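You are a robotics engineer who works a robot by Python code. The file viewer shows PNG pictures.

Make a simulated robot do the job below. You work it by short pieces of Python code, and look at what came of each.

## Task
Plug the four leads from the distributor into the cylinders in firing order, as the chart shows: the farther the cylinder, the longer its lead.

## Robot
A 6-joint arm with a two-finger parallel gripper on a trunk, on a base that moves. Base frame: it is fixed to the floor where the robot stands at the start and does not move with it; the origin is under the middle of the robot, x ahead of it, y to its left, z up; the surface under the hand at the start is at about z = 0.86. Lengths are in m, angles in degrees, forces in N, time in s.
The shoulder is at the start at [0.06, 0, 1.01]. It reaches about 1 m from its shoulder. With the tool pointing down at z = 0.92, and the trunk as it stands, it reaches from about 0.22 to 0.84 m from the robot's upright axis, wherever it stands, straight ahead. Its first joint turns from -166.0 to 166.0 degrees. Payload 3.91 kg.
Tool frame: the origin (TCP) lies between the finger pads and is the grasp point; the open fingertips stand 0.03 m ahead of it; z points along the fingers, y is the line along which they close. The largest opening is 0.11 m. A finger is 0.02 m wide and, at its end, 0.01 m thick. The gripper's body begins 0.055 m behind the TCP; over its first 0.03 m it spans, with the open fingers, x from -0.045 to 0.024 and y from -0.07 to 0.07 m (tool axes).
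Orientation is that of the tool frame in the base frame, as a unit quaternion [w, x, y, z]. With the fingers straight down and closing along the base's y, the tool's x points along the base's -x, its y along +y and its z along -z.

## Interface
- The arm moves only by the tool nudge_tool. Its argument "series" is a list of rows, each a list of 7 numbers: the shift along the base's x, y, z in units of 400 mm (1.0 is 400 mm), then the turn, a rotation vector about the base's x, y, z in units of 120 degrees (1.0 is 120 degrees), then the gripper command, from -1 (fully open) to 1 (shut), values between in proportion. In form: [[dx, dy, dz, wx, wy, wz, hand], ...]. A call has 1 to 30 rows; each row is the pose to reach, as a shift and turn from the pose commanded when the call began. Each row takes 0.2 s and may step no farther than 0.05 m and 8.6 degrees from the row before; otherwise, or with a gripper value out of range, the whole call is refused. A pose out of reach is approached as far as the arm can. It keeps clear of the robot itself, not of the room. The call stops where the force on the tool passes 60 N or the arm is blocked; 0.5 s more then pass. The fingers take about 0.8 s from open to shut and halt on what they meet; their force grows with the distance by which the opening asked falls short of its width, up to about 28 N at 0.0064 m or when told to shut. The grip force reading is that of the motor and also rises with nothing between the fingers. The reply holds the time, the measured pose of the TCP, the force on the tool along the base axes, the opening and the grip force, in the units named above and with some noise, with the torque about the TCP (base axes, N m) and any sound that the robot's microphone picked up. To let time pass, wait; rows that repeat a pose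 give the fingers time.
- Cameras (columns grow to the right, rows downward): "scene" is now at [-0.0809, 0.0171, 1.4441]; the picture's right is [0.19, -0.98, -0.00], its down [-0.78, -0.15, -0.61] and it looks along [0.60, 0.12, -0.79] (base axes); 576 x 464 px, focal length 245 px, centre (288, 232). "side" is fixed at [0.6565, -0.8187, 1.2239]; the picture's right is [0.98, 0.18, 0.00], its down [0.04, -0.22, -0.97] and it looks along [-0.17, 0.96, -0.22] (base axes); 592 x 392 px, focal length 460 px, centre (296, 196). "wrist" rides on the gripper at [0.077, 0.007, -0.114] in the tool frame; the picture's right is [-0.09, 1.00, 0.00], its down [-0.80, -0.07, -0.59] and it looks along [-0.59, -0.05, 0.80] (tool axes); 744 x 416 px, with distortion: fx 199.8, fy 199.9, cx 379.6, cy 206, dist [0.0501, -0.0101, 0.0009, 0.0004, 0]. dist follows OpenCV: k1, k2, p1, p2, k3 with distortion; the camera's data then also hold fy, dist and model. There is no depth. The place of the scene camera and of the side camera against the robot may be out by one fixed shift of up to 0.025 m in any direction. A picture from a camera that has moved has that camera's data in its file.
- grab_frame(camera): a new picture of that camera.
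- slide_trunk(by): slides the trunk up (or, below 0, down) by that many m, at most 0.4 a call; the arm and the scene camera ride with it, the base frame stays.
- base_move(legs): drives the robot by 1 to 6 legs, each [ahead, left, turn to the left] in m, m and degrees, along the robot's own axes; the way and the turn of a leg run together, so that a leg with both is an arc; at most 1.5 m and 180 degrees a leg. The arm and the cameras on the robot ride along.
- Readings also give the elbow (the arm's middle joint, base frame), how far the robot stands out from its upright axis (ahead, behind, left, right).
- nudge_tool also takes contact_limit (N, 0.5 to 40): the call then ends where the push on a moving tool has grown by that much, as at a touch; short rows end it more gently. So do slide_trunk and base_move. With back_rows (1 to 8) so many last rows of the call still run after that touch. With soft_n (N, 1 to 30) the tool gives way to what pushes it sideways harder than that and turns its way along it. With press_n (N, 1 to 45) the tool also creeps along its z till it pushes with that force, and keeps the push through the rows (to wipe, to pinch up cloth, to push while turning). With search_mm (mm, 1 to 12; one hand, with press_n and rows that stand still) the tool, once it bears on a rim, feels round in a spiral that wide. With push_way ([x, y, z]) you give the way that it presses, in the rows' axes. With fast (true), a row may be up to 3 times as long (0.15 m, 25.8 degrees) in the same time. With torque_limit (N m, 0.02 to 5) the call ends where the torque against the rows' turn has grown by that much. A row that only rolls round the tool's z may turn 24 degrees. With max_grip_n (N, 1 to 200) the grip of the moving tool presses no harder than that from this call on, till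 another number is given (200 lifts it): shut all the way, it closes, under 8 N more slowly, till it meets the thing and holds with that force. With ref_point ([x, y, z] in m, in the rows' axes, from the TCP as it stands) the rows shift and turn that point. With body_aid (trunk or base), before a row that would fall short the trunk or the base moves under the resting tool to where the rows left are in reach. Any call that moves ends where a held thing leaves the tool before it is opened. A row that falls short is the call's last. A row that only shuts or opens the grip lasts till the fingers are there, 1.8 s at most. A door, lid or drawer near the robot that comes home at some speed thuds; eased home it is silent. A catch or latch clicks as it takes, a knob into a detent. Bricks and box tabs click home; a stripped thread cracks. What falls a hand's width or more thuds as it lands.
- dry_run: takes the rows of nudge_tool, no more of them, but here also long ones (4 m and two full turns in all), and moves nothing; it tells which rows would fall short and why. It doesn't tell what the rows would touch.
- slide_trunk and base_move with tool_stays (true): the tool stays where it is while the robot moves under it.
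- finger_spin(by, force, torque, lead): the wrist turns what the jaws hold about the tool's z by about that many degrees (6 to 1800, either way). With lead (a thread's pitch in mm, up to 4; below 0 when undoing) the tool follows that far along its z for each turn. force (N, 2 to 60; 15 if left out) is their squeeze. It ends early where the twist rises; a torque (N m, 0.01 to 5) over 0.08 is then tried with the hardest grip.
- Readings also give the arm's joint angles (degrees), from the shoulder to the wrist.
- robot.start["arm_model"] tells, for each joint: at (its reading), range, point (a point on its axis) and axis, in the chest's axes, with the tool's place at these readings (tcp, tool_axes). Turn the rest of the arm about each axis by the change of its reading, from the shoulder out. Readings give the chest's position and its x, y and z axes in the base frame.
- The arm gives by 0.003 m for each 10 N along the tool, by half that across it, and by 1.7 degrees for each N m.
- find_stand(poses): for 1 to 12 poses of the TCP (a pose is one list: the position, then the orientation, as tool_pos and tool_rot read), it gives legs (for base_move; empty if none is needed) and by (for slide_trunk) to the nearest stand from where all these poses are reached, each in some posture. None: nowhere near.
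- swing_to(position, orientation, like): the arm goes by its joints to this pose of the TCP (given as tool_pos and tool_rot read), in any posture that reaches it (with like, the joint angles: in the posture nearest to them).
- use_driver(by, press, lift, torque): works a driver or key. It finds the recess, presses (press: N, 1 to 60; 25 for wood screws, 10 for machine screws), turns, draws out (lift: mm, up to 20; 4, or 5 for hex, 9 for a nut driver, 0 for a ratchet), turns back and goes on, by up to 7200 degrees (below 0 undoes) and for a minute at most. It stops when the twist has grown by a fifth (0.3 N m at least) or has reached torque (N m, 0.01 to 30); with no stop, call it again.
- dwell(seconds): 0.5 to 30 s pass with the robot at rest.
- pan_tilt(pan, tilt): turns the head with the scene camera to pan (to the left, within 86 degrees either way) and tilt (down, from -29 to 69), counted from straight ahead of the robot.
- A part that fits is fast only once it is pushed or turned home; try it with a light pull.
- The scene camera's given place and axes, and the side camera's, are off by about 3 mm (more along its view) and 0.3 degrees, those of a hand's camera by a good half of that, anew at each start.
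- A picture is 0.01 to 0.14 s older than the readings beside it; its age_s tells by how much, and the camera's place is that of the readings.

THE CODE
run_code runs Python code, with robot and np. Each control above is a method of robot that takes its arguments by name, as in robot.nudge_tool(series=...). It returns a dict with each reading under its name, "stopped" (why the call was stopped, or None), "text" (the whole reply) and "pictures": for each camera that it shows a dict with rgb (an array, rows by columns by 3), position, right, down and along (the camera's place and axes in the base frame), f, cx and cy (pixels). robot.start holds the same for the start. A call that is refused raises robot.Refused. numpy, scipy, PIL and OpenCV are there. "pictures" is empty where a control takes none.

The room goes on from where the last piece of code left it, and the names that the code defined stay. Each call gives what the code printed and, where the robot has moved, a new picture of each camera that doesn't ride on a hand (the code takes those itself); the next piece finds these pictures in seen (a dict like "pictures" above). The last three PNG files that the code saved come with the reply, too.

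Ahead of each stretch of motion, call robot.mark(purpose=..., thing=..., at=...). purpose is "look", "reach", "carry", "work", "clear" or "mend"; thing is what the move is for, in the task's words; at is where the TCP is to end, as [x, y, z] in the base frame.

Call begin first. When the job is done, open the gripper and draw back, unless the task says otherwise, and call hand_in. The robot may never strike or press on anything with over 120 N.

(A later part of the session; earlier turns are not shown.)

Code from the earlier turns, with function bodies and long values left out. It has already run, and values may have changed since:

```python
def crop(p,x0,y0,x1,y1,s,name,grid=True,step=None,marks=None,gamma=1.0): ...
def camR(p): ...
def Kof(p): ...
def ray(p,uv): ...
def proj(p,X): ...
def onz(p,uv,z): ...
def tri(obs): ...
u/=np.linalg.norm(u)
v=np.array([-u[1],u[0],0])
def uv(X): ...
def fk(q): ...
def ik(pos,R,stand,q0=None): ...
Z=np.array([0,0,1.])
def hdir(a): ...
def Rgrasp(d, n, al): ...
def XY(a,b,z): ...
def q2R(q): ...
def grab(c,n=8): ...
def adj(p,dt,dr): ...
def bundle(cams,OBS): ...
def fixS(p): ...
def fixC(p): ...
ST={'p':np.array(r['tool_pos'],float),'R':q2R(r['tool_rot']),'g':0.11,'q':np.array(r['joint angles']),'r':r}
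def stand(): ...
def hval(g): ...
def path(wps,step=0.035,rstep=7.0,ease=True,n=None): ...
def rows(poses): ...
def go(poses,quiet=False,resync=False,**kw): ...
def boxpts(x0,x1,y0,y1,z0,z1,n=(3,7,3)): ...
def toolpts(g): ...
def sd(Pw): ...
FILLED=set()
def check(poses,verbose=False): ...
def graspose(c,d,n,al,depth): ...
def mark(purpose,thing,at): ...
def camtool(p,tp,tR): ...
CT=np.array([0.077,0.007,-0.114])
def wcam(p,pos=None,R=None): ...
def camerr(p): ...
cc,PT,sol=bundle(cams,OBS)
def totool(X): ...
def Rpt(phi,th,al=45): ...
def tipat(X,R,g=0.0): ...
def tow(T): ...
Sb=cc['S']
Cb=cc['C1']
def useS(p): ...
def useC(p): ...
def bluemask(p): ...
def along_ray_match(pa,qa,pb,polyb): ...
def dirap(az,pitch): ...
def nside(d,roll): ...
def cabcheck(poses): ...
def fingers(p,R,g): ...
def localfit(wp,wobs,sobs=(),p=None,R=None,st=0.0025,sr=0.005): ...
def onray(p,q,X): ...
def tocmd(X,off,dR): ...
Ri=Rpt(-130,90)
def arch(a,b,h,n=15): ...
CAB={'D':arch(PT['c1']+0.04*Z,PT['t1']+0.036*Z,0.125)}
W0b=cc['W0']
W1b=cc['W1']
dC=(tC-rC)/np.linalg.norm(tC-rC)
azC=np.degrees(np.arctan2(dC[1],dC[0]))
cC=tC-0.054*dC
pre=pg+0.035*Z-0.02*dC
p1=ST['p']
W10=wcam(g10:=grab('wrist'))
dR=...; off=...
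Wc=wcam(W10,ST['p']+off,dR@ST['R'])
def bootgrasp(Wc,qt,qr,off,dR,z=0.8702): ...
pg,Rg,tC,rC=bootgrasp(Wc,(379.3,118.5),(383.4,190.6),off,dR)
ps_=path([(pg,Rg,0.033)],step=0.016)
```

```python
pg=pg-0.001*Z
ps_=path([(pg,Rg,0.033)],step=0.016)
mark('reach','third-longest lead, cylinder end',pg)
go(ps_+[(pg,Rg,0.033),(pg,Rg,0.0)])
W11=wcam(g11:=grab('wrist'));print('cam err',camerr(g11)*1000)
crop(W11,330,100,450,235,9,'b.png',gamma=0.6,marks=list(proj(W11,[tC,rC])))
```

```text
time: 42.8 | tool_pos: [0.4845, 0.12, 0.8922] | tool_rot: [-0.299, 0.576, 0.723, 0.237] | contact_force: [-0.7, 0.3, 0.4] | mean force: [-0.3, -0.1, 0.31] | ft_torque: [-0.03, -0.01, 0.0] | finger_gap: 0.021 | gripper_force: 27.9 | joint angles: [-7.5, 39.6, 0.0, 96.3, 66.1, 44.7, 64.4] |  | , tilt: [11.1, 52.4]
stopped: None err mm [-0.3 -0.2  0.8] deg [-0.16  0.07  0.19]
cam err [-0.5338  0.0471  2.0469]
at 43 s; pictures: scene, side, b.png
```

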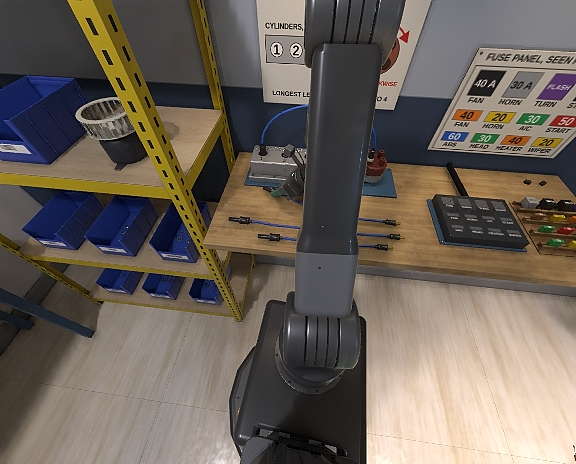

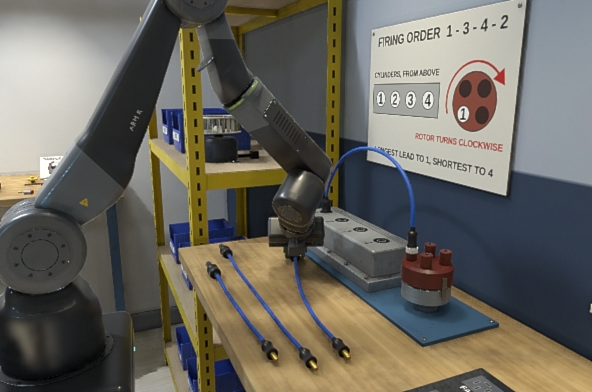

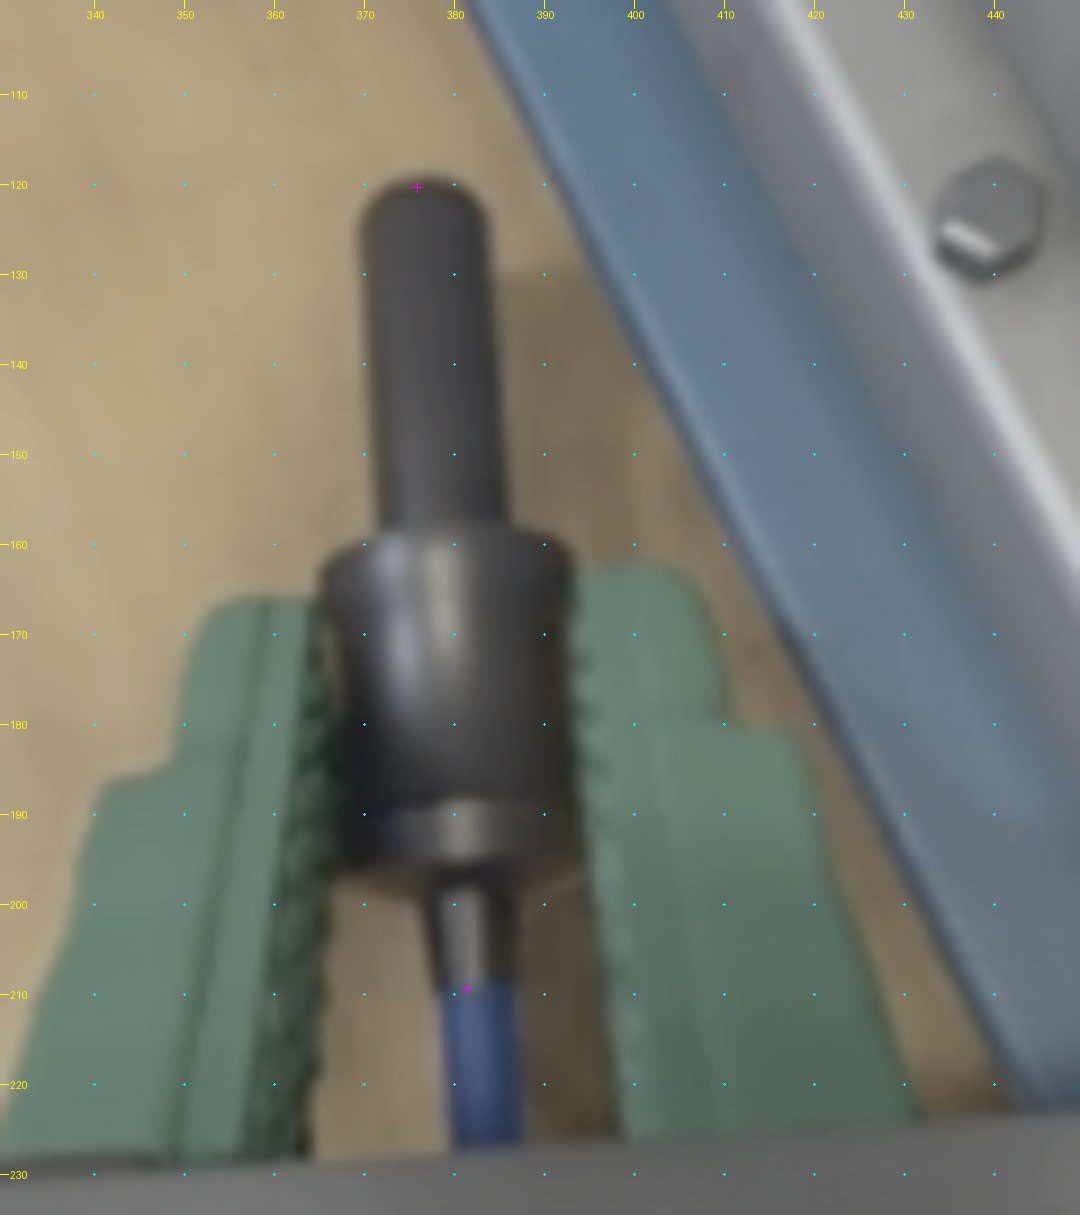

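```python
tipT=totool(onray(W11,(376.5,119.7),tC));rearT=totool(onray(W11,(382.3,208.8),rC));dT=(tipT-rearT)/np.linalg.norm(tipT-rearT);frontT=tipT-0.0363*dT
print(tipT,rearT,dT)
def Rdr(az,th,roll):
    th=min(th,89.999);d=dirap(az,th);return Rgrasp(d,nside(d,roll),45)
Ri=Rpt(195,90);OFF=np.array([-0.001,-0.001,-0.001])
hole=PT['c3']-OFF
t0=tow(tipT)
wp=[tipat(t0+0.035*Z-0.003*v,Rdr(102,5,-6)),tipat(XY(0.16,0.485,0.95),Rdr(95,35,-40)),tipat(XY(0.225,0.535,0.973),Rdr(88,68,-82)),tipat(hole+0.021*Z-0.012*v-0.004*u,Rdr(87,85,-103)),tipat(hole+0.011*Z,Ri)]
ps_=path(wp,step=0.025,rstep=6.5)
check([(p+OFF,R,0.021) for p,R,g in ps_],True);cabcheck([(p+OFF,R,0.021) for p,R,g in ps_])
print([np.round(uv(p+R@tipT),3) for p,R,g in ps_])
```

```text
[0.036  0.0006 0.0616] [-0.0168  0.0007  0.0095] [ 0.7122 -0.0013  0.702 ]
0 [0.1675 0.4681 0.8987] [-8. 38. 97. 65. 43. 65.] 0.021
1 [0.1661 0.4661 0.9164] [-10.  35.  98.  62.  41.  69.] 0.021
2 [0.1658 0.463  0.9375] [-13.  31.  99.  55.  36.  76.] 0.021
3 [0.1681 0.4601 0.9516] [-17.  27. 100.  45.  32.  85.] 0.021
4 [0.172  0.4574 0.9626] [-20.  25. 102.  34.  28.  94.] 0.021
5 [0.1767 0.455  0.9718] [-24.  23. 105.  21.  25. 105.] 0.021
6 [0.182  0.4529 0.9799] [-27.  22. 107.   6.  22. 118.] 0.021
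7 [0.1876 0.4512 0.9873] [-28.  20. 111. -11.  20. 131.] 0.021
8 [0.1933 0.45   0.9944] [-29.  20. 114. -28.  19. 144.] 0.021
9 [0.1989 0.4499 1.0018] [-30.  19. 116. -42.  20. 153.] 0.021
10 [0.2042 0.4526 1.0088] [-29.  19. 117. -52.  22. 158.] 0.021
11 [0.2092 0.4575 1.0152] [-29.  19. 117. -58.  24. 158.] 0.021
12 [0.214  0.4639 1.021 ] [-29.  19. 117. -63.  26. 157.] 0.021
13 [0.2186 0.4714 1.026 ] [-29.  20. 116. -67.  28. 155.] 0.021
14 [0.2231 0.4797 1.0304] [-28.  20. 115. -71.  30. 152.] 0.021
15 [0.2275 0.4886 1.0339] [-27.  21. 115. -74.  30. 148.] 0.021
16 [0.2316 0.498  1.0361] [-26.  22. 114. -77.  30. 144.] 0.021
17 [0.2354 0.5076 1.0367] [-25.  23. 113. -78.  30. 138.] 0.021
18 [0.2388 0.5174 1.0364] [-23.  23. 112. -80.  28. 132.] 0.021
19 [0.2418 0.5276 1.0357] [-22.  24. 111. -81.  27. 126.] 0.021
20 [0.2442 0.5384 1.0345] [-21.  25. 110. -81.  26. 119.] 0.021
21 [0.2457 0.5501 1.0328] [-20.  27. 108. -79.  25. 111.] 0.021
22 [0.2462 0.5598 1.0272] [-20.  28. 106. -78.  24. 104.] 0.021
23 [0.2463 0.5646 1.0236] [-20.  29. 106. -76.  24. 101.] 0.021
24 rows; q end [-20.  29. 106. -76.  24. 101.] min|J5| 19.0 max step [ 4.  4.  3. 17.  4. 13.]
[(('finger', 'table'), 9, 0), (('finger', 'plate'), 11, 0), (('body', 'block'), 12, 0), (('finger', 'flange'), 20, 0), (('body', 'flange'), 31, 0), (('finger', 'block'), 34, 0)]
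D {'finger': [134, 124, 117, 114, 115, 117, 120, 125, 126, 125, 121, 116, 109, 100, 92, 83, 76, 69, 64, 59, 54, 48, 46, 45], 'body': [125, 112, 92, 84, 81, 80, 82, 86, 91, 94, 93, 88, 83, 78, 71, 65, 58, 50, 43, 35, 27, 18, 11, 11], 'cam': [89, 89, 96, 107, 117, 127, 136, 144, 152, 158, 162, 162, 161, 159, 156, 152, 148, 144, 141, 137, 132, 127, 123, 120]}
[array([0.103, 0.495, 0.881]), array([0.103, 0.494, 0.896]), array([0.105, 0.492, 0.913]), array([0.11 , 0.49 , 0.922]), array([0.117, 0.488, 0.928]), array([0.125, 0.487, 0.934]), array([0.134, 0.485, 0.938]), array([0.144, 0.485, 0.942]), array([0.153, 0.485, 0.946]), array([0.163, 0.485, 0.952]), array([0.172, 0.488, 0.956]), array([0.18 , 0.493, 0.961]), array([0.189, 0.499, 0.964]), array([0.197, 0.506, 0.968]), array([0.205, 0.513, 0.97 ]), array([0.213, 0.521, 0.972]), array([0.22 , 0.529, 0.973]), array([0.227, 0.537, 0.973]), array([0.233, 0.545, 0.971]), array([0.238, 0.553, 0.97 ]), array([0.243, 0.562, 0.968]), array([0.247, 0.572, 0.965]), array([0.25 , 0.58 , 0.959]), array([0.251, 0.583, 0.956])]
at 43 s; pictures: none, as the robot has not moved
```

```python
wp=[tipat(t0+0.035*Z-0.003*v,Rdr(103,6,-4)),tipat(XY(0.165,0.48,0.945),Rdr(100,45,-30)),tipat(XY(0.225,0.53,0.972),Rdr(95,74,-68)),tipat(hole+0.021*Z-0.012*v-0.004*u,Rdr(90,86,-96)),tipat(hole+0.011*Z,Ri)]
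ps_=path(wp,step=0.025,rstep=7)
check([(p+OFF,R,0.021) for p,R,g in ps_],True);cabcheck([(p+OFF,R,0.021) for p,R,g in ps_])
print([np.round(uv(p+R@tipT),3) for p,R,g in ps_])
```

```text
0 [0.1675 0.4685 0.8989] [-8. 39. 97. 65. 44. 66.] 0.021
1 [0.1663 0.4672 0.9172] [-10.  35.  97.  60.  42.  71.] 0.021
2 [0.1662 0.465  0.9401] [-14.  31.  97.  50.  39.  81.] 0.021
3 [0.1688 0.4627 0.9554] [-18.  28.  98.  38.  36.  92.] 0.021
4 [0.1729 0.4605 0.967 ] [-21.  26.  99.  26.  35. 102.] 0.021
5 [0.1777 0.4586 0.9766] [-24.  24. 101.  13.  34. 112.] 0.021
6 [0.183  0.4569 0.9851] [-27.  23. 102.   2.  35. 121.] 0.021
7 [0.1886 0.4556 0.9929] [-29.  22. 103.  -9.  36. 128.] 0.021
8 [0.1943 0.4548 1.0008] [-31.  22. 104. -18.  39. 133.] 0.021
9 [0.1998 0.4559 1.0092] [-32.  22. 105. -26.  41. 136.] 0.021
10 [0.2051 0.461  1.0169] [-33.  22. 105. -33.  43. 136.] 0.021
11 [0.21   0.4685 1.0238] [-33.  22. 105. -38.  44. 135.] 0.021
12 [0.2149 0.4775 1.0297] [-33.  23. 105. -43.  45. 133.] 0.021
13 [0.2196 0.4875 1.0346] [-32.  23. 105. -49.  45. 130.] 0.021
14 [0.2244 0.4981 1.0379] [-31.  24. 105. -53.  44. 127.] 0.021
15 [0.2292 0.5089 1.039 ] [-30.  25. 106. -58.  42. 124.] 0.021
16 [0.2339 0.5203 1.0384] [-28.  25. 106. -63.  39. 120.] 0.021
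17 [0.2382 0.5322 1.037 ] [-26.  26. 106. -67.  36. 117.] 0.021
18 [0.2418 0.5438 1.035 ] [-24.  27. 106. -71.  33. 112.] 0.021
19 [0.2444 0.5544 1.0319] [-22.  28. 106. -74.  29. 107.] 0.021
20 [0.2458 0.5615 1.0265] [-21.  28. 106. -76.  26. 103.] 0.021
21 [0.2463 0.5646 1.0236] [-20.  29. 106. -76.  24. 101.] 0.021
22 rows; q end [-20.  29. 106. -76.  24. 101.] min|J5| 24.0 max step [ 4.  4.  1. 13.  4. 11.]
[(('finger', 'table'), 9, 0), (('finger', 'plate'), 11, 0), (('body', 'block'), 11, 0), (('finger', 'flange'), 20, 0), (('body', 'flange'), 31, 0), (('finger', 'block'), 34, 0)]
D {'finger': [133, 123, 115, 113, 114, 117, 118, 117, 116, 114, 109, 100, 90, 81, 71, 63, 57, 52, 47, 44, 44, 45], 'body': [123, 110, 86, 73, 68, 66, 65, 67, 69, 70, 67, 61, 55, 48, 42, 36, 29, 22, 16, 11, 10, 11], 'cam': [88, 84, 88, 97, 105, 111, 118, 124, 130, 135, 137, 137, 136, 133, 131, 128, 125, 122, 120, 119, 120, 120]}
[array([0.103, 0.495, 0.881]), array([0.103, 0.494, 0.896]), array([0.105, 0.492, 0.913]), array([0.111, 0.489, 0.922]), array([0.119, 0.487, 0.928]), array([0.128, 0.485, 0.932]), array([0.139, 0.483, 0.935]), array([0.15 , 0.481, 0.939]), array([0.161, 0.48 , 0.943]), array([0.172, 0.481, 0.949]), array([0.183, 0.486, 0.954]), array([0.192, 0.493, 0.959]), array([0.201, 0.501, 0.964]), array([0.21 , 0.511, 0.968]), array([0.218, 0.521, 0.971]), array([0.226, 0.531, 0.972]), array([0.233, 0.542, 0.971]), array([0.239, 0.554, 0.97 ]), array([0.245, 0.565, 0.967]), array([0.248, 0.574, 0.964]), array([0.25 , 0.581, 0.959]), array([0.251, 0.583, 0.956])]
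at 43 s; pictures: none, as the robot has not moved
```

```python
mark('carry','third-longest lead, cylinder end, to cylinder 3',tipat(hole-0.036*Z,Ri)[0])
go(ps_)
W12=wcam(g12:=grab('wrist'));print('cam err',camerr(g12)*1000);S12=useS(grab('side'))
crop(W12,290,70,470,230,7,'a.png',gamma=0.6,marks=list(proj(W12,[tow(tipT),tow(frontT),tow(rearT)]+[PT[k]-OFF for k in ['c2','c3','c4']])))
crop(S12,325,180,400,250,15,'b.png',gamma=0.7,marks=list(proj(S12,[tow(tipT)+OFF,tow(frontT)+OFF,PT['c3']])))
crop(W12,0,0,744,416,2,'c.png',step=50)
```

```text
time: 47.7 | tool_pos: [0.6075, 0.1087, 1.0245] | tool_rot: [0.377, -0.122, 0.917, 0.05] | contact_force: [-0.5, 0.5, -0.8] | ft_torque: [0.04, -0.01, -0.01] | finger_gap: 0.021 | gripper_force: 27.6 | joint angles: [-20.0, 28.7, 0.0, 105.3, -75.1, 24.3, 99.7] |  | , tilt: [11.1, 52.4]
stopped: None err mm [-0.1  0.6 -0.1] deg [-0.1   0.29  0.15]
cam err [-2.1356 -0.6188  1.1153]
at 48 s; pictures: scene, side, a.png, b.png, c.png
```

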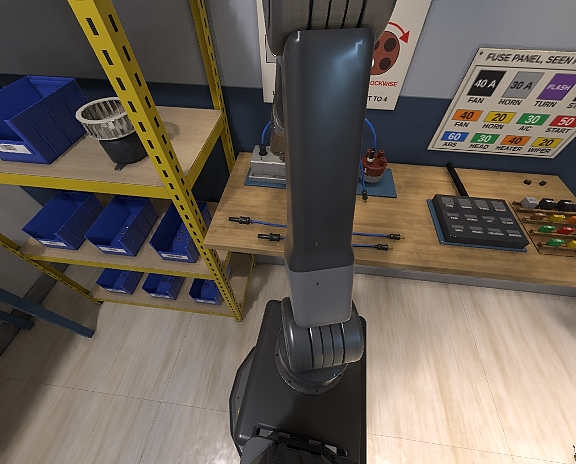

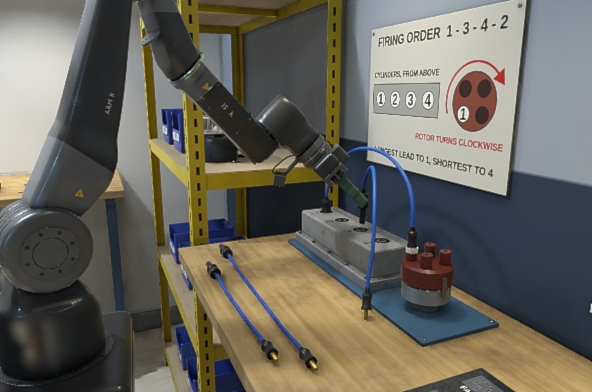

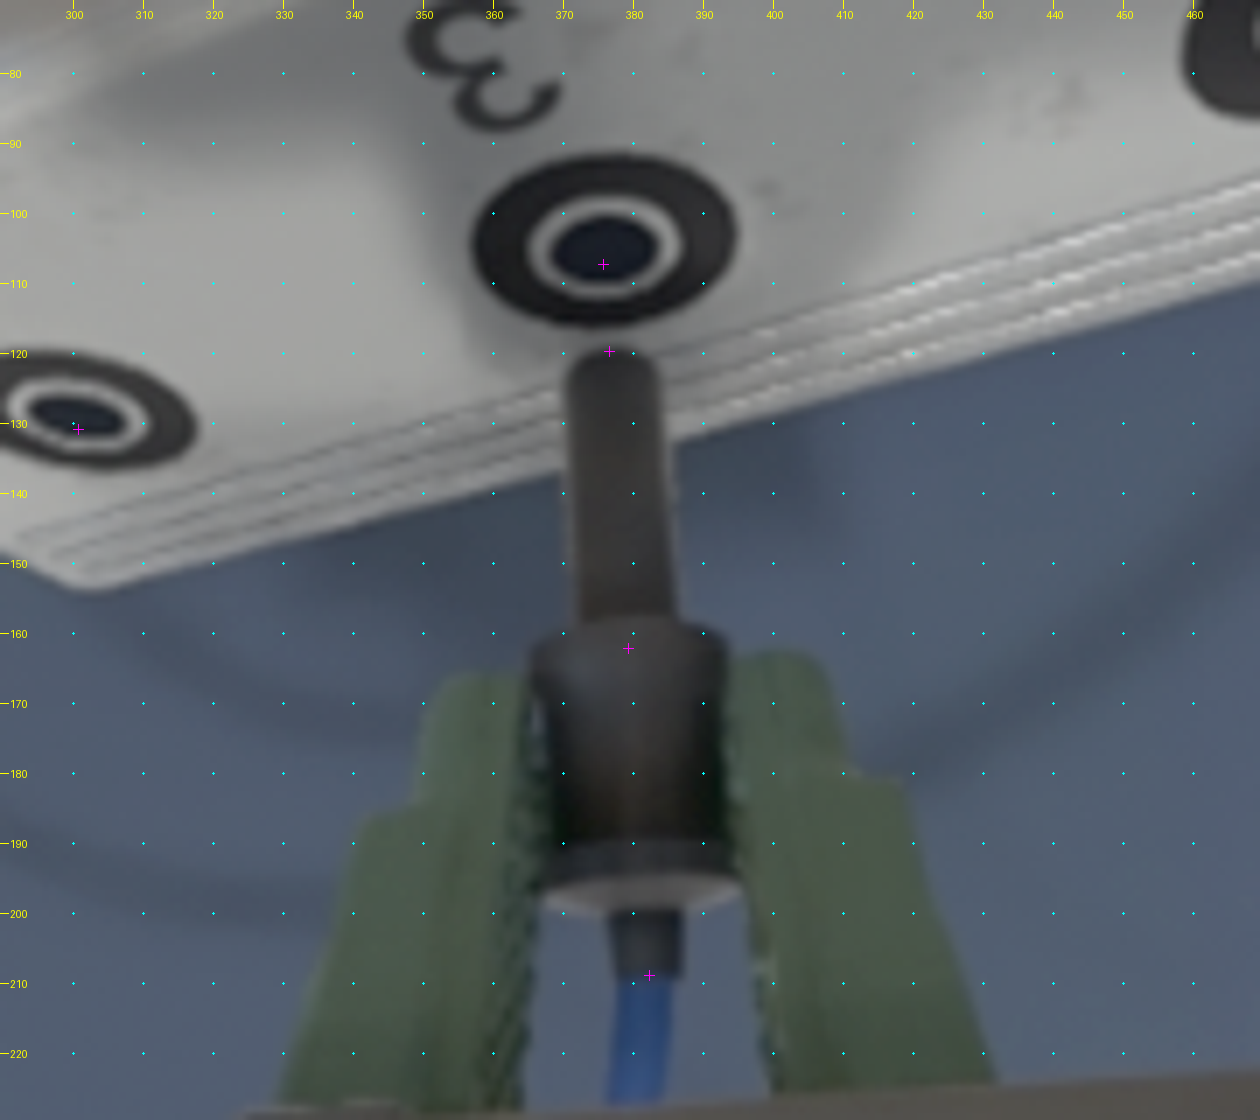

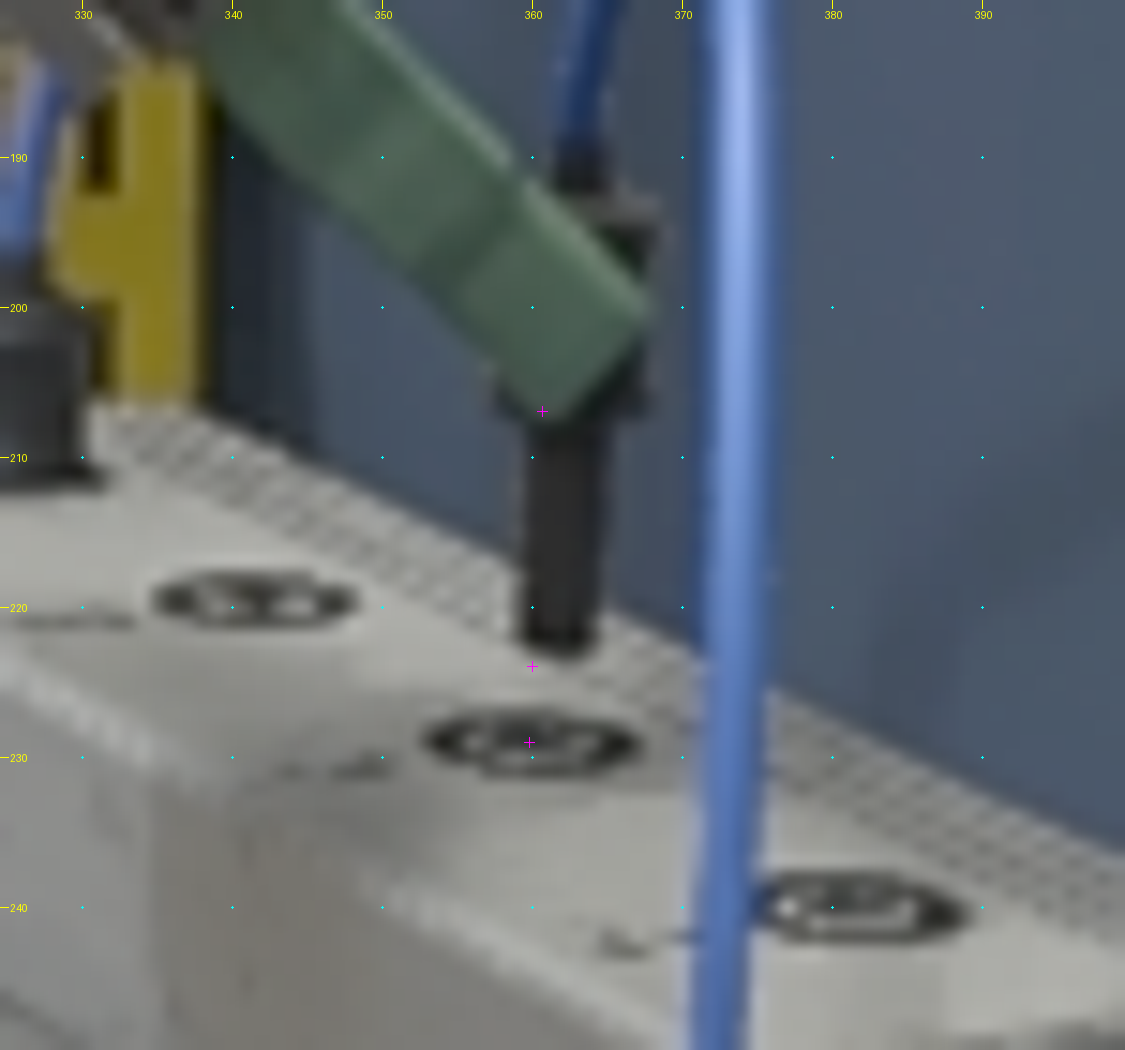

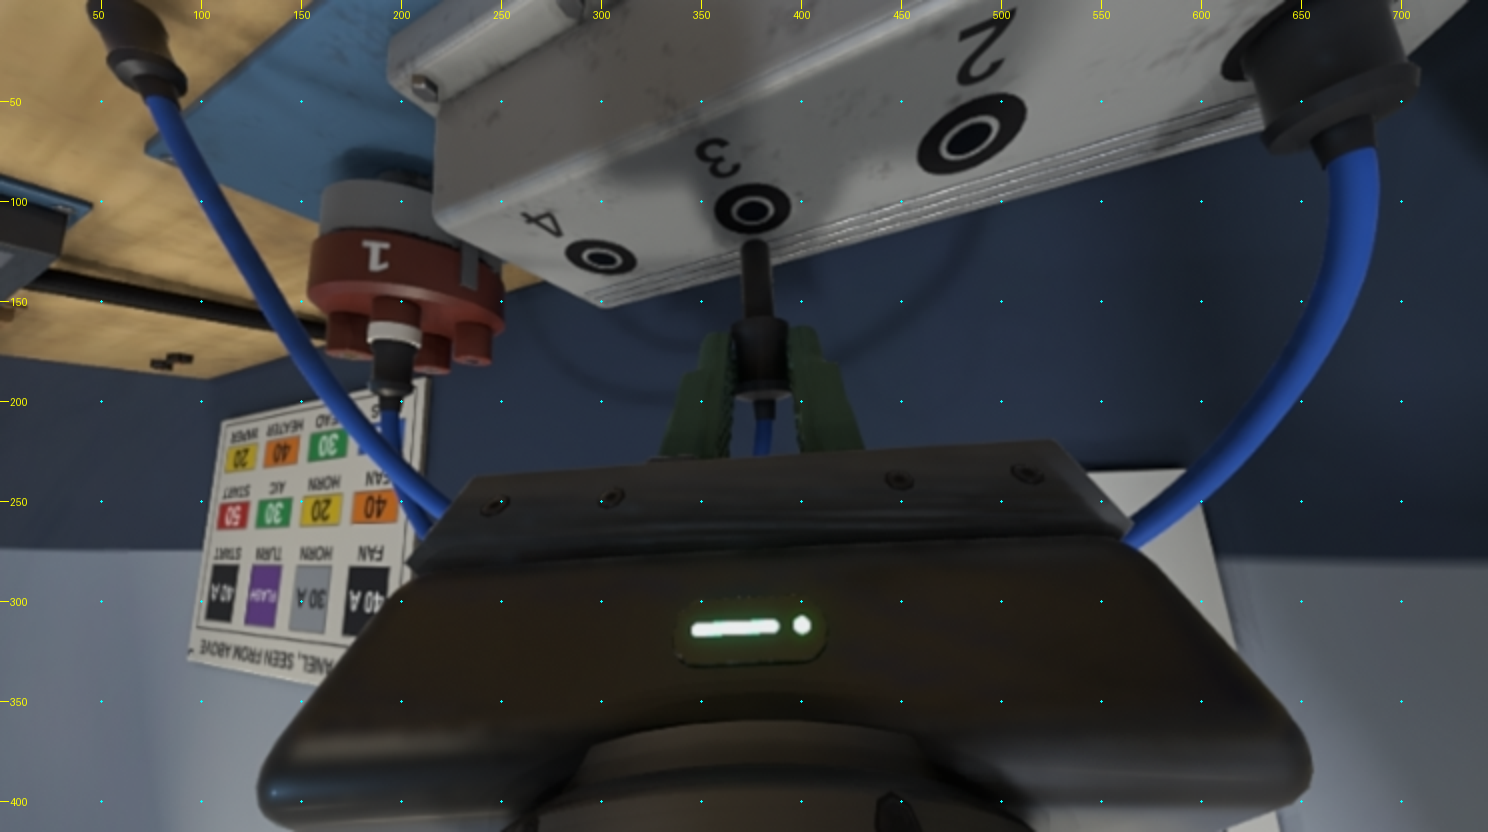

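```python
def align(Wp,lm,hk,qh_w,qh_s,qt_w,qt_s):
    off,dR=localfit(Wp,lm,st=0.004);Wc=wcam(Wp,ST['p']+off,dR@ST['R'])
    a=tri([(Sb,np.array(qt_s)),(Wc,np.array(qt_w))]);h=tri([(Sb,np.array(qh_s)),(Wc,np.array(qh_w))])
    c1=h[0]-a[0];c2=PT[hk]-(ST['p']+off+dR@ST['R']@tipT)
    print('tri',c1*1000,a[1],h[1],'model',c2*1000);return c1,c2
c1_,c2_=align(W12,[(PT['c3'],(375.8,104.9),0.4),(PT['c4'],(300.4,129.0),0.5),(PT['c2'],(485.7,67.3),0.8)],'c3',(375.8,104.9),(359.9,229.0),(376.7,119.7),(361.6,223.2))
cor=0.7*c1_+0.3*c2_;print(cor*1000)
assert np.linalg.norm(cor[:2])<0.005 and -0.016<cor[2]<-0.009
def insertion(cor,L,extra):
    pa=ST['p'].copy();h=np.array([cor[0],cor[1],0]);gap=-cor[2];tot=gap+L+extra
    dz=[0.45*gap,0.8*gap]+list(np.linspace(gap+0.002,tot,int(np.ceil((tot-gap)/0.005))+1))
    return [(pa+0.6*h-0.15*gap*Z,ST['R'],0.0)]+[(pa+h-d*Z,ST['R'],0.0) for d in dz]+[(pa+h-tot*Z,ST['R'],0.0)],pa+h-(gap+L)*Z
ps_,seat=insertion(cor,0.0363,0.009)
mark('work','third-longest lead into cylinder 3',seat)
r=go(ps_,contact_limit=26)
print('vs seat',(np.array(r['tool_pos'])-seat)*1000)
W13=wcam(grab('wrist'))
crop(W13,310,120,450,230,8,'a.png',gamma=0.6)
```

```text
off mm [ 1.9476 -0.7504 -0.9423] deg [-0.0297 -0.0287 -0.1469] res [ 0.9 -0.3 -0.7  0.2 -0.7  0.2]
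tri [ -2.7411  -0.6894 -11.8763] [array([-0.2,  0.3]), array([0.2, 1. ])] [array([-0.,  0.]), array([0. , 0.1])] model [ -2.9955  -0.1693 -11.0637]
[ -2.8174  -0.5334 -11.6325]
time: 50.9 | tool_pos: [0.6038, 0.1076, 0.9767] | tool_rot: [0.384, -0.121, 0.914, 0.051] | contact_force: [-0.1, -1.0, 18.9] | ft_torque: [-0.04, -0.23, -0.04] | finger_gap: 0.021 | gripper_force: 27.7 | joint angles: [-17.0, 33.6, 0.0, 108.8, -98.6, 22.3, 122.5] |  | , tilt: [11.1, 52.4] | heard: snap
stopped: None err mm [-1.  0.  9.] deg [ 0.17 -0.56  0.09]
vs seat [-0.9853  0.0082  0.0232]
at 51 s; pictures: scene, side, a.png
```

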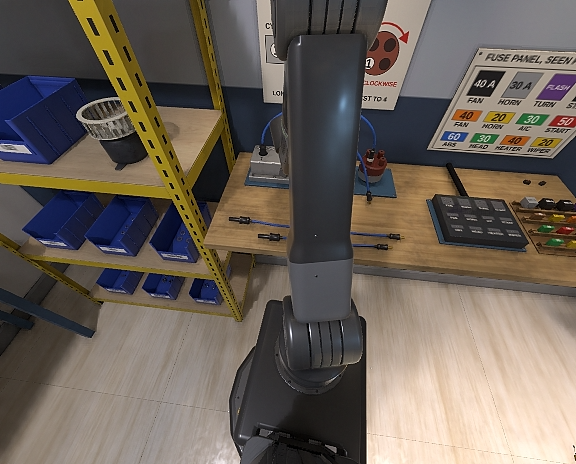

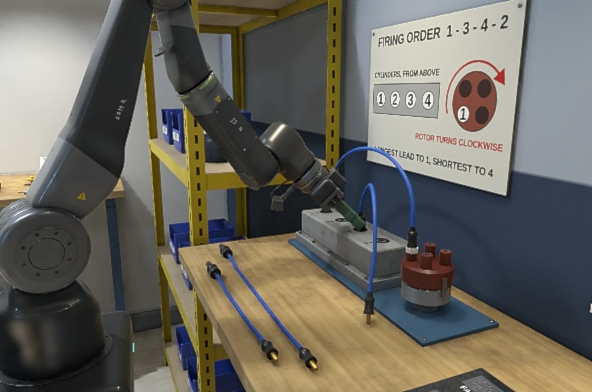

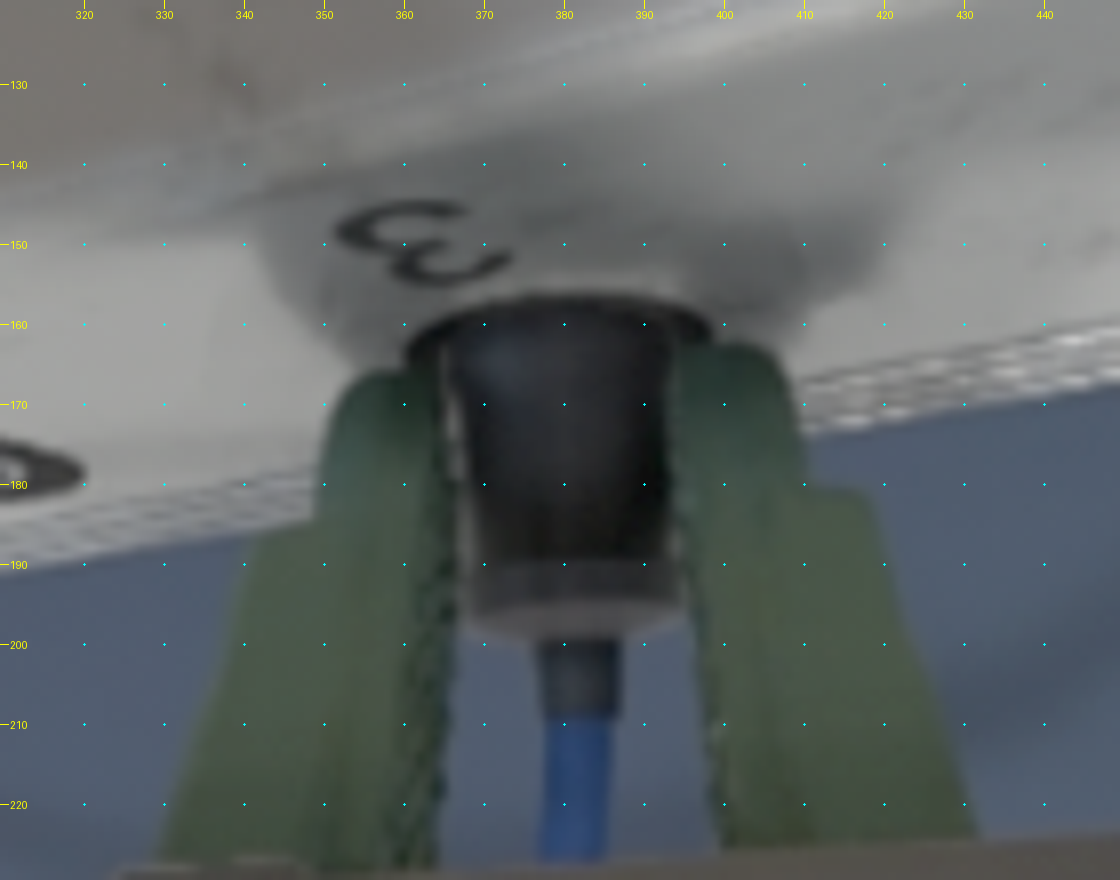

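```python
def pull(thing,dz):
    p1=ST['p'].copy();mark('work',thing+', light pull',p1+0.008*Z)
    return go([(p1+d*Z,ST['R'],0.0) for d in [0.55*dz,dz,dz,dz]])
r=pull('third-longest lead in cylinder 3',0.0115)
FILLED.add('c3')
W13=wcam(grab('wrist'));S13=useS(grab('side'));C13=useC(grab('scene'))
crop(W13,0,0,744,416,2,'a.png',step=50)
crop(S13,340,275,400,340,14,'b.png',gamma=0.7)
crop(C13,340,140,400,220,12,'c.png',gamma=0.7)
```

```text
time: 51.8 | tool_pos: [0.6048, 0.1088, 0.9757] | tool_rot: [0.376, -0.121, 0.917, 0.049] | contact_force: [-1.8, -1.0, -11.0] | mean force: [-1.22, -1.24, -8.57] | ft_torque: [-0.06, 0.09, -0.05] | finger_gap: 0.021 | gripper_force: 27.7 | joint angles: [-17.5, 33.2, 0.0, 108.5, -94.0, 21.9, 118.3] |  | , tilt: [11.1, 52.4]
stopped: None err mm [ 0.   1.2 -3.5] deg [-0.17  0.39  0.01]
at 52 s; pictures: scene, side, a.png, b.png, c.png
```

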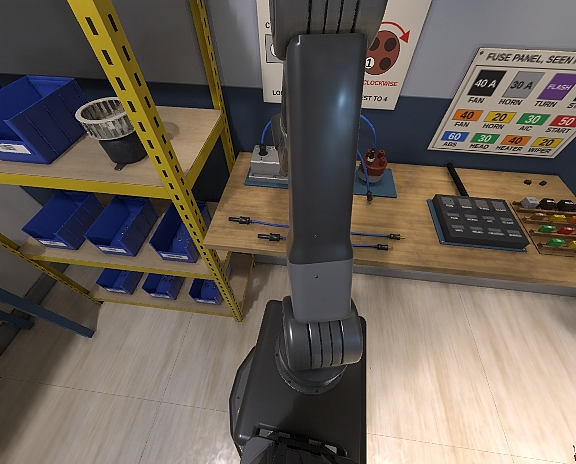

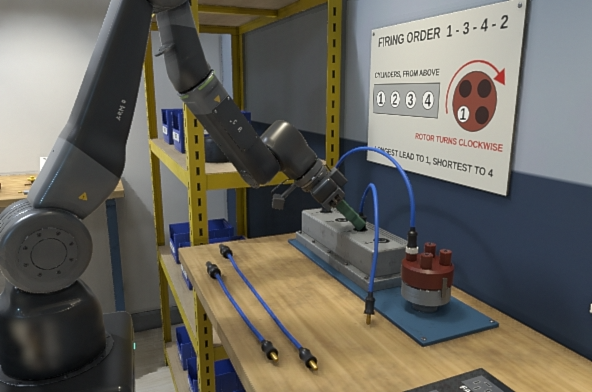

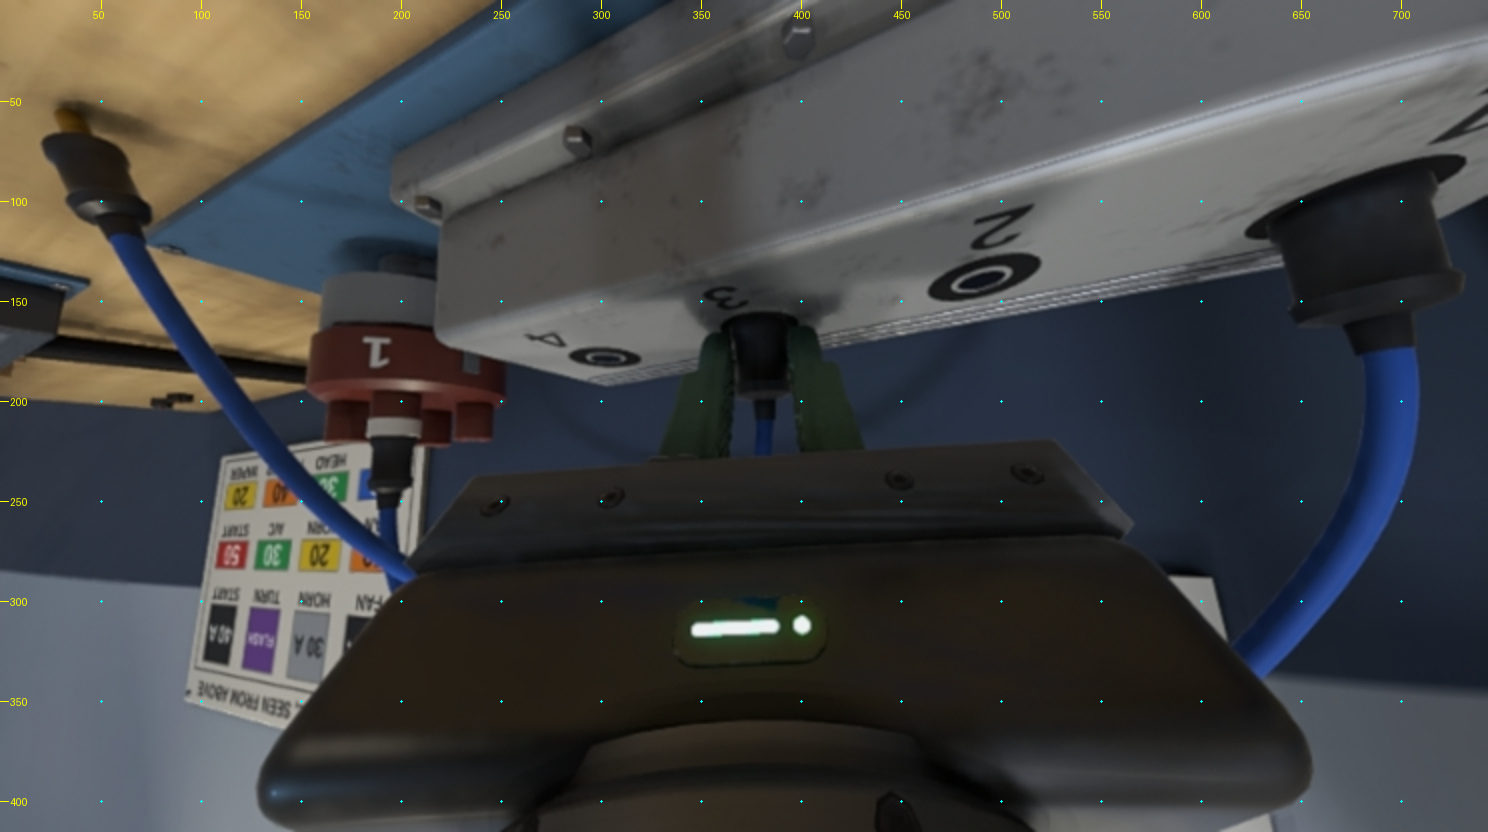

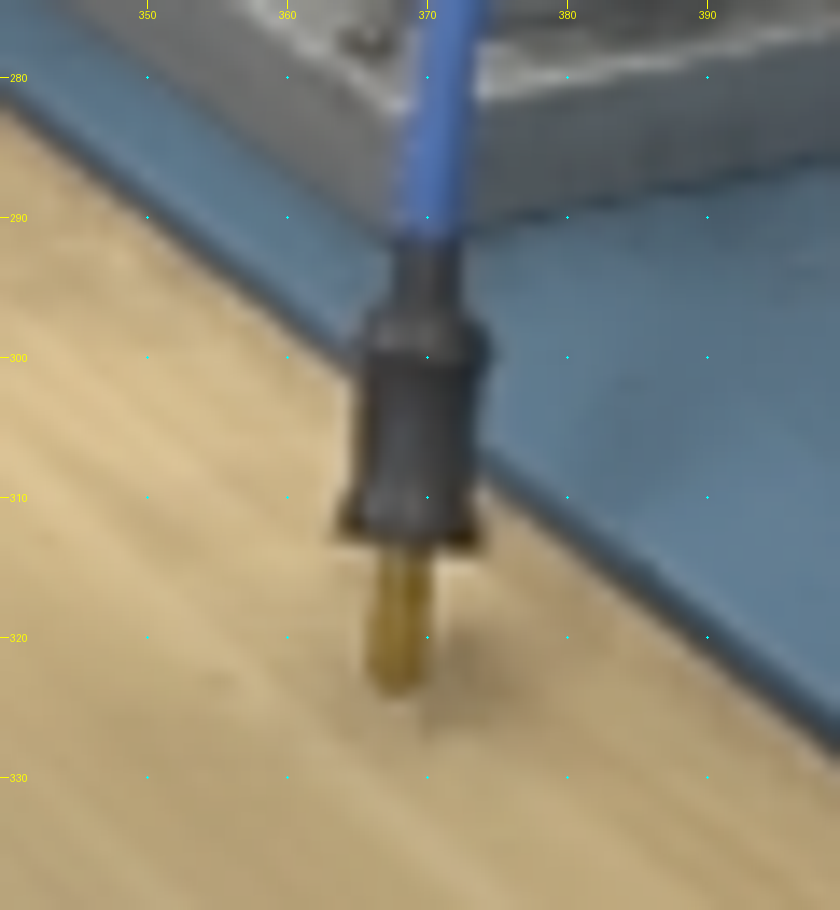

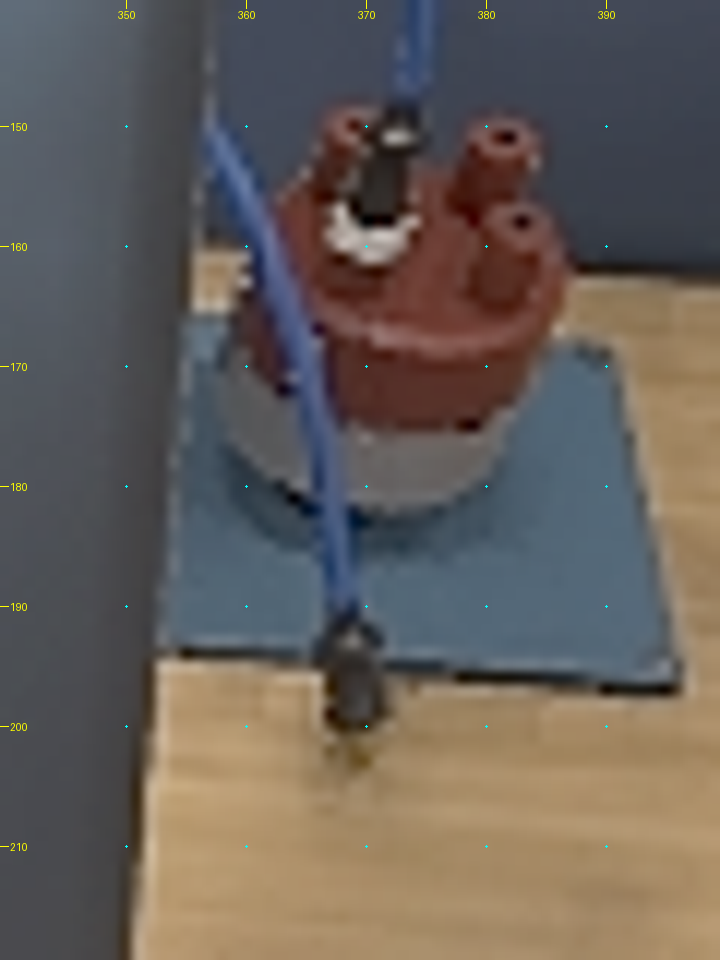

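```python
off,dR=localfit(W13,[(PT['c4'],(302.3,178.3),0.6),(PT['c2'],(491.8,139.3),0.8),(PT['b5'],(214,103),1.0),(PT['ps1'],(85.5,124.5),1.0)],st=0.004)
Wc=wcam(W13,ST['p']+off,dR@ST['R'])
a=tri([(Sb,np.array((367.8,323.8))),(Wc,np.array((32,52.5))),(Cb,np.array((369.2,203.3)))]);b=tri([(Sb,np.array((370,291.6))),(Wc,np.array((63.5,117))),(Cb,np.array((368.2,190.3)))])
print(a,uv(a[0]));print(b,uv(b[0]))
d=a[0]-b[0];print(np.linalg.norm(d));d/=np.linalg.norm(d);print('az',np.degrees(np.arctan2(d[1],d[0])),'pitch',np.degrees(np.arcsin(-d[2])))
polyS=np.array([(370,291),(372,270),(374,250),(375.5,225),(376,205),(374.5,190),(371,184)],float)
cab=[b[0]]
for q in [(85,157),(115,205),(150,249),(200,288)]:
    X=along_ray_match(Wc,q,Sb,polyS);print(q,uv(X));cab.append(X)
dP=d;tipP=a[0];cP=tipP-0.032*dP
for azn in [-90,-110,-130,-150]:
    n=hdir(azn);n=n-(n@dP)*dP;n/=np.linalg.norm(n)
    pg,Rg=graspose(cP,dP,n,45,0.008);print(azn,uv(Rg[:,2]));check([(pg,Rg,0.032)]);print('cam z',(pg+Rg@CT)[2])
```

```text
off mm [ 0.499  -1.7794 -2.944 ] deg [-0.0801  0.03    0.0182] res [ 1.1  0.6 -0.5 -0.2 -1.  -0.4  0.2 -0.2]
(array([ 0.649 , -0.1288,  0.8585]), [array([-0.7,  0.2]), array([2.9, 2. ]), array([0.1, 0.1])]) [0.4663 0.4694 0.8585]
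(array([ 0.6514, -0.1093,  0.9046]), [array([-0. ,  0.8]), array([-1.7,  0.3]), array([-0.2, -0.4])]) [0.4514 0.4822 0.9046]
0.050117566426548216
az -97.14405972141556 pitch 66.90717303955766
(85, 157) [0.4401 0.4916 0.933 ]
(115, 205) [0.4257 0.5036 0.9679]
(150, 249) [0.4077 0.5164 1.0003]
(200, 288) [0.3803 0.5337 1.0308]
-90 [-0.3405  0.1672 -0.9253]
1 rows; q end [  32.   41.   94. -152.  -52.   70.] min|J5| 52.0 max step [49.  8. 14. 58. 74. 49.]
[(('finger', 'plate'), 14, 0), (('finger', 'table'), 15, 0), (('body', 'dist'), 25, 0), (('body', 't2'), 26, 0), (('finger', 'dist'), 33, 0)]
cam z 0.9857919372446611
-110 [-0.1572  0.36   -0.9196]
1 rows; q end [  30.   36.  107. -140.  -31.   75.] min|J5| 31.0 max step [47.  3.  2. 46. 53. 43.]
[(('finger', 'table'), 14, 0), (('finger', 'plate'), 20, 0), (('finger', 'dist'), 38, 0)]
cam z 0.9835251136381702
-130 [ 0.0719  0.4743 -0.8774]
1 rows; q end [ 19.  33. 118. -97.  -7.  57.] min|J5| 7.0 max step [36.  0.  9.  3. 29. 62.]
[(('finger', 'table'), 10, 0), (('finger', 'plate'), 26, 0)]
cam z 0.9733383671213796
-150 [ 0.3069  0.5013 -0.809 ]
1 rows; q end [  18.   34.  118. -145.    9.  119.] min|J5| 9.0 max step [36.  0. 10. 51. 13.  1.]
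[(('finger', 'table'), 7, 0), (('finger', 'plate'), 19, 0)]
cam z 0.9576309500766486
at 52 s; pictures: none, as the robot has not moved
```

```python
def nfrom(d,azn):
    n=hdir(azn);n=n-(n@d)*d;return n/np.linalg.norm(n)
CAB['C']=np.array(cab+[XY(0.34,0.553,1.055),XY(0.29,0.572,1.055),XY(0.26,0.58,1.025),PT['c3']+0.04*Z])
tipP=a[0]+0.0015*Z;cP=tipP-0.032*dP
pg,Rg=graspose(cP,dP,nfrom(dP,-100),45,0.008);pg=pg-OFF
pre=pg-0.045*Rg[:,2]
p1=ST['p']
ps_=path([(p1-0.04*Ri[:,2],Ri,0.04),(XY(0.30,0.47,1.02),Rpt(205,62),0.04),(XY(0.41,0.425,0.995),Rpt(238,58),0.034),(pre,Rg,0.034)],step=0.033,rstep=7.5)
ps_=[(p,R,0.04 if i<5 else 0.033) for i,(p,R,g) in enumerate(ps_)]
check(ps_,True);cabcheck(ps_)
```

```text
0 [0.2416 0.557  0.9871] [-18.  32. 109. -92.  23. 117.] 0.04
1 [0.2365 0.5423 1.0039] [-21.  29. 110. -86.  24. 112.] 0.04
2 [0.2424 0.5174 1.0131] [-22.  25. 112. -70.  24.  97.] 0.04
3 [0.2542 0.5036 1.0162] [-23.  23. 109. -45.  27.  72.] 0.04
4 [0.2673 0.4924 1.0182] [-21.  21. 105. -26.  33.  51.] 0.04
5 [0.2831 0.4811 1.0195] [-18.  21. 101. -14.  40.  35.] 0.033
6 [0.3062 0.466  1.0198] [-14.  20. 100.  -7.  45.  21.] 0.033
7 [0.3311 0.4515 1.0167] [-10.  19. 100.  -2.  46.   8.] 0.033
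8 [0.3534 0.4404 1.0119] [ -5.  19. 101.   1.  47.  -6.] 0.033
9 [0.3747 0.4319 1.0063] [ -1.  19. 101.   5.  48. -19.] 0.033
10 [0.396  0.4263 0.9997] [  3.  20. 100.   8.  49. -31.] 0.033
11 [0.4184 0.4255 0.9917] [  7.  22.  99.  11.  50. -44.] 0.033
12 [0.4393 0.4312 0.9808] [ 11.  24.  97.  15.  50. -58.] 0.033
13 [0.4582 0.4417 0.9681] [ 15.  28.  94.  20.  50. -71.] 0.033
14 [0.4713 0.452  0.958 ] [ 18.  30.  91.  24.  51. -80.] 0.033
15 [0.4773 0.4574 0.9532] [ 19.  32.  90.  26.  52. -85.] 0.033
16 rows; q end [ 19.  32.  90.  26.  52. -85.] min|J5| 23.0 max step [ 4.  4.  4. 25.  7. 26.]
[(('finger', 'c3'), 7, 0), (('finger', 'block'), 14, 0)]
D {'finger': [70, 67, 79, 88, 94, 100, 112, 119, 120, 116, 113, 110, 104, 99, 96, 95], 'body': [33, 38, 51, 57, 62, 67, 78, 85, 89, 91, 92, 90, 85, 79, 75, 73], 'cam': [139, 145, 165, 173, 177, 181, 191, 202, 208, 211, 212, 210, 205, 200, 197, 195]}
C {'finger': [17, 19, 35, 46, 57, 72, 70, 65, 60, 55, 50, 44, 36, 29, 26, 26], 'body': [34, 53, 71, 71, 68, 65, 66, 70, 71, 73, 75, 74, 71, 69, 67, 66], 'cam': [144, 160, 180, 185, 185, 183, 184, 186, 187, 187, 187, 187, 183, 178, 175, 173]}
at 52 s; pictures: none, as the robot has not moved
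```

```python
ps_=path([(p1-0.04*Ri[:,2],Rpt(195,88),0.04),(XY(0.30,0.47,1.025),Rpt(205,66),0.04),(XY(0.41,0.425,0.995),Rpt(238,58),0.034),(pre,Rg,0.034)],step=0.03,rstep=6.5)
ps_=[(p,R,0.04 if i<5 else 0.032) for i,(p,R,g) in enumerate(ps_)]
check(ps_)
mark('clear','third-longest lead, cylinder end',ST['p'])
go([(ST['p'],Ri,0.04)],quiet=True)
mark('reach','third-longest lead, distributor end',pg)
go(ps_)
W14=wcam(g14:=grab('wrist'));print('cam err',camerr(g14)*1000);S14=useS(grab('side'))
crop(W14,0,0,744,416,2,'a.png',step=50,marks=list(proj(W14,[PT[k]-OFF for k in ['t2','t4','ps1','ps2','b5','c4','b2']])))
crop(W14,335,125,435,235,10,'b.png',gamma=0.6,marks=list(proj(W14,[tipP-OFF,cP-OFF,tipP-0.051*dP-OFF])))
crop(S14,335,255,405,340,12,'c.png',gamma=0.7)
```

```text
17 rows; q end [ 19.  32.  90.  26.  52. -85.] min|J5| 23.0 max step [ 4.  4.  3. 21.  5. 22.]
[(('finger', 'c3'), 6, 0), (('finger', 'block'), 13, 0)]
stopped: None err mm [-0.2  1.5 -1.3] deg [-0.21  0.38  0.11]
time: 58.3 | tool_pos: [0.6439, -0.1442, 0.9545] | tool_rot: [0.151, -0.634, 0.75, 0.115] | contact_force: [-0.3, 0.3, -0.3] | ft_torque: [0.01, -0.02, -0.01] | finger_gap: 0.0321 | gripper_force: 0.0 | joint angles: [18.5, 31.8, 0.0, 90.2, 25.7, 51.6, -84.3] |  | , tilt: [11.1, 52.4]
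stopped: None err mm [-1.1  0.4  1.3] deg [-0.06  0.14  0.21]
cam err [-1.6405  0.7765  0.5268]
at 58 s; pictures: scene, side, a.png, b.png, c.png
```

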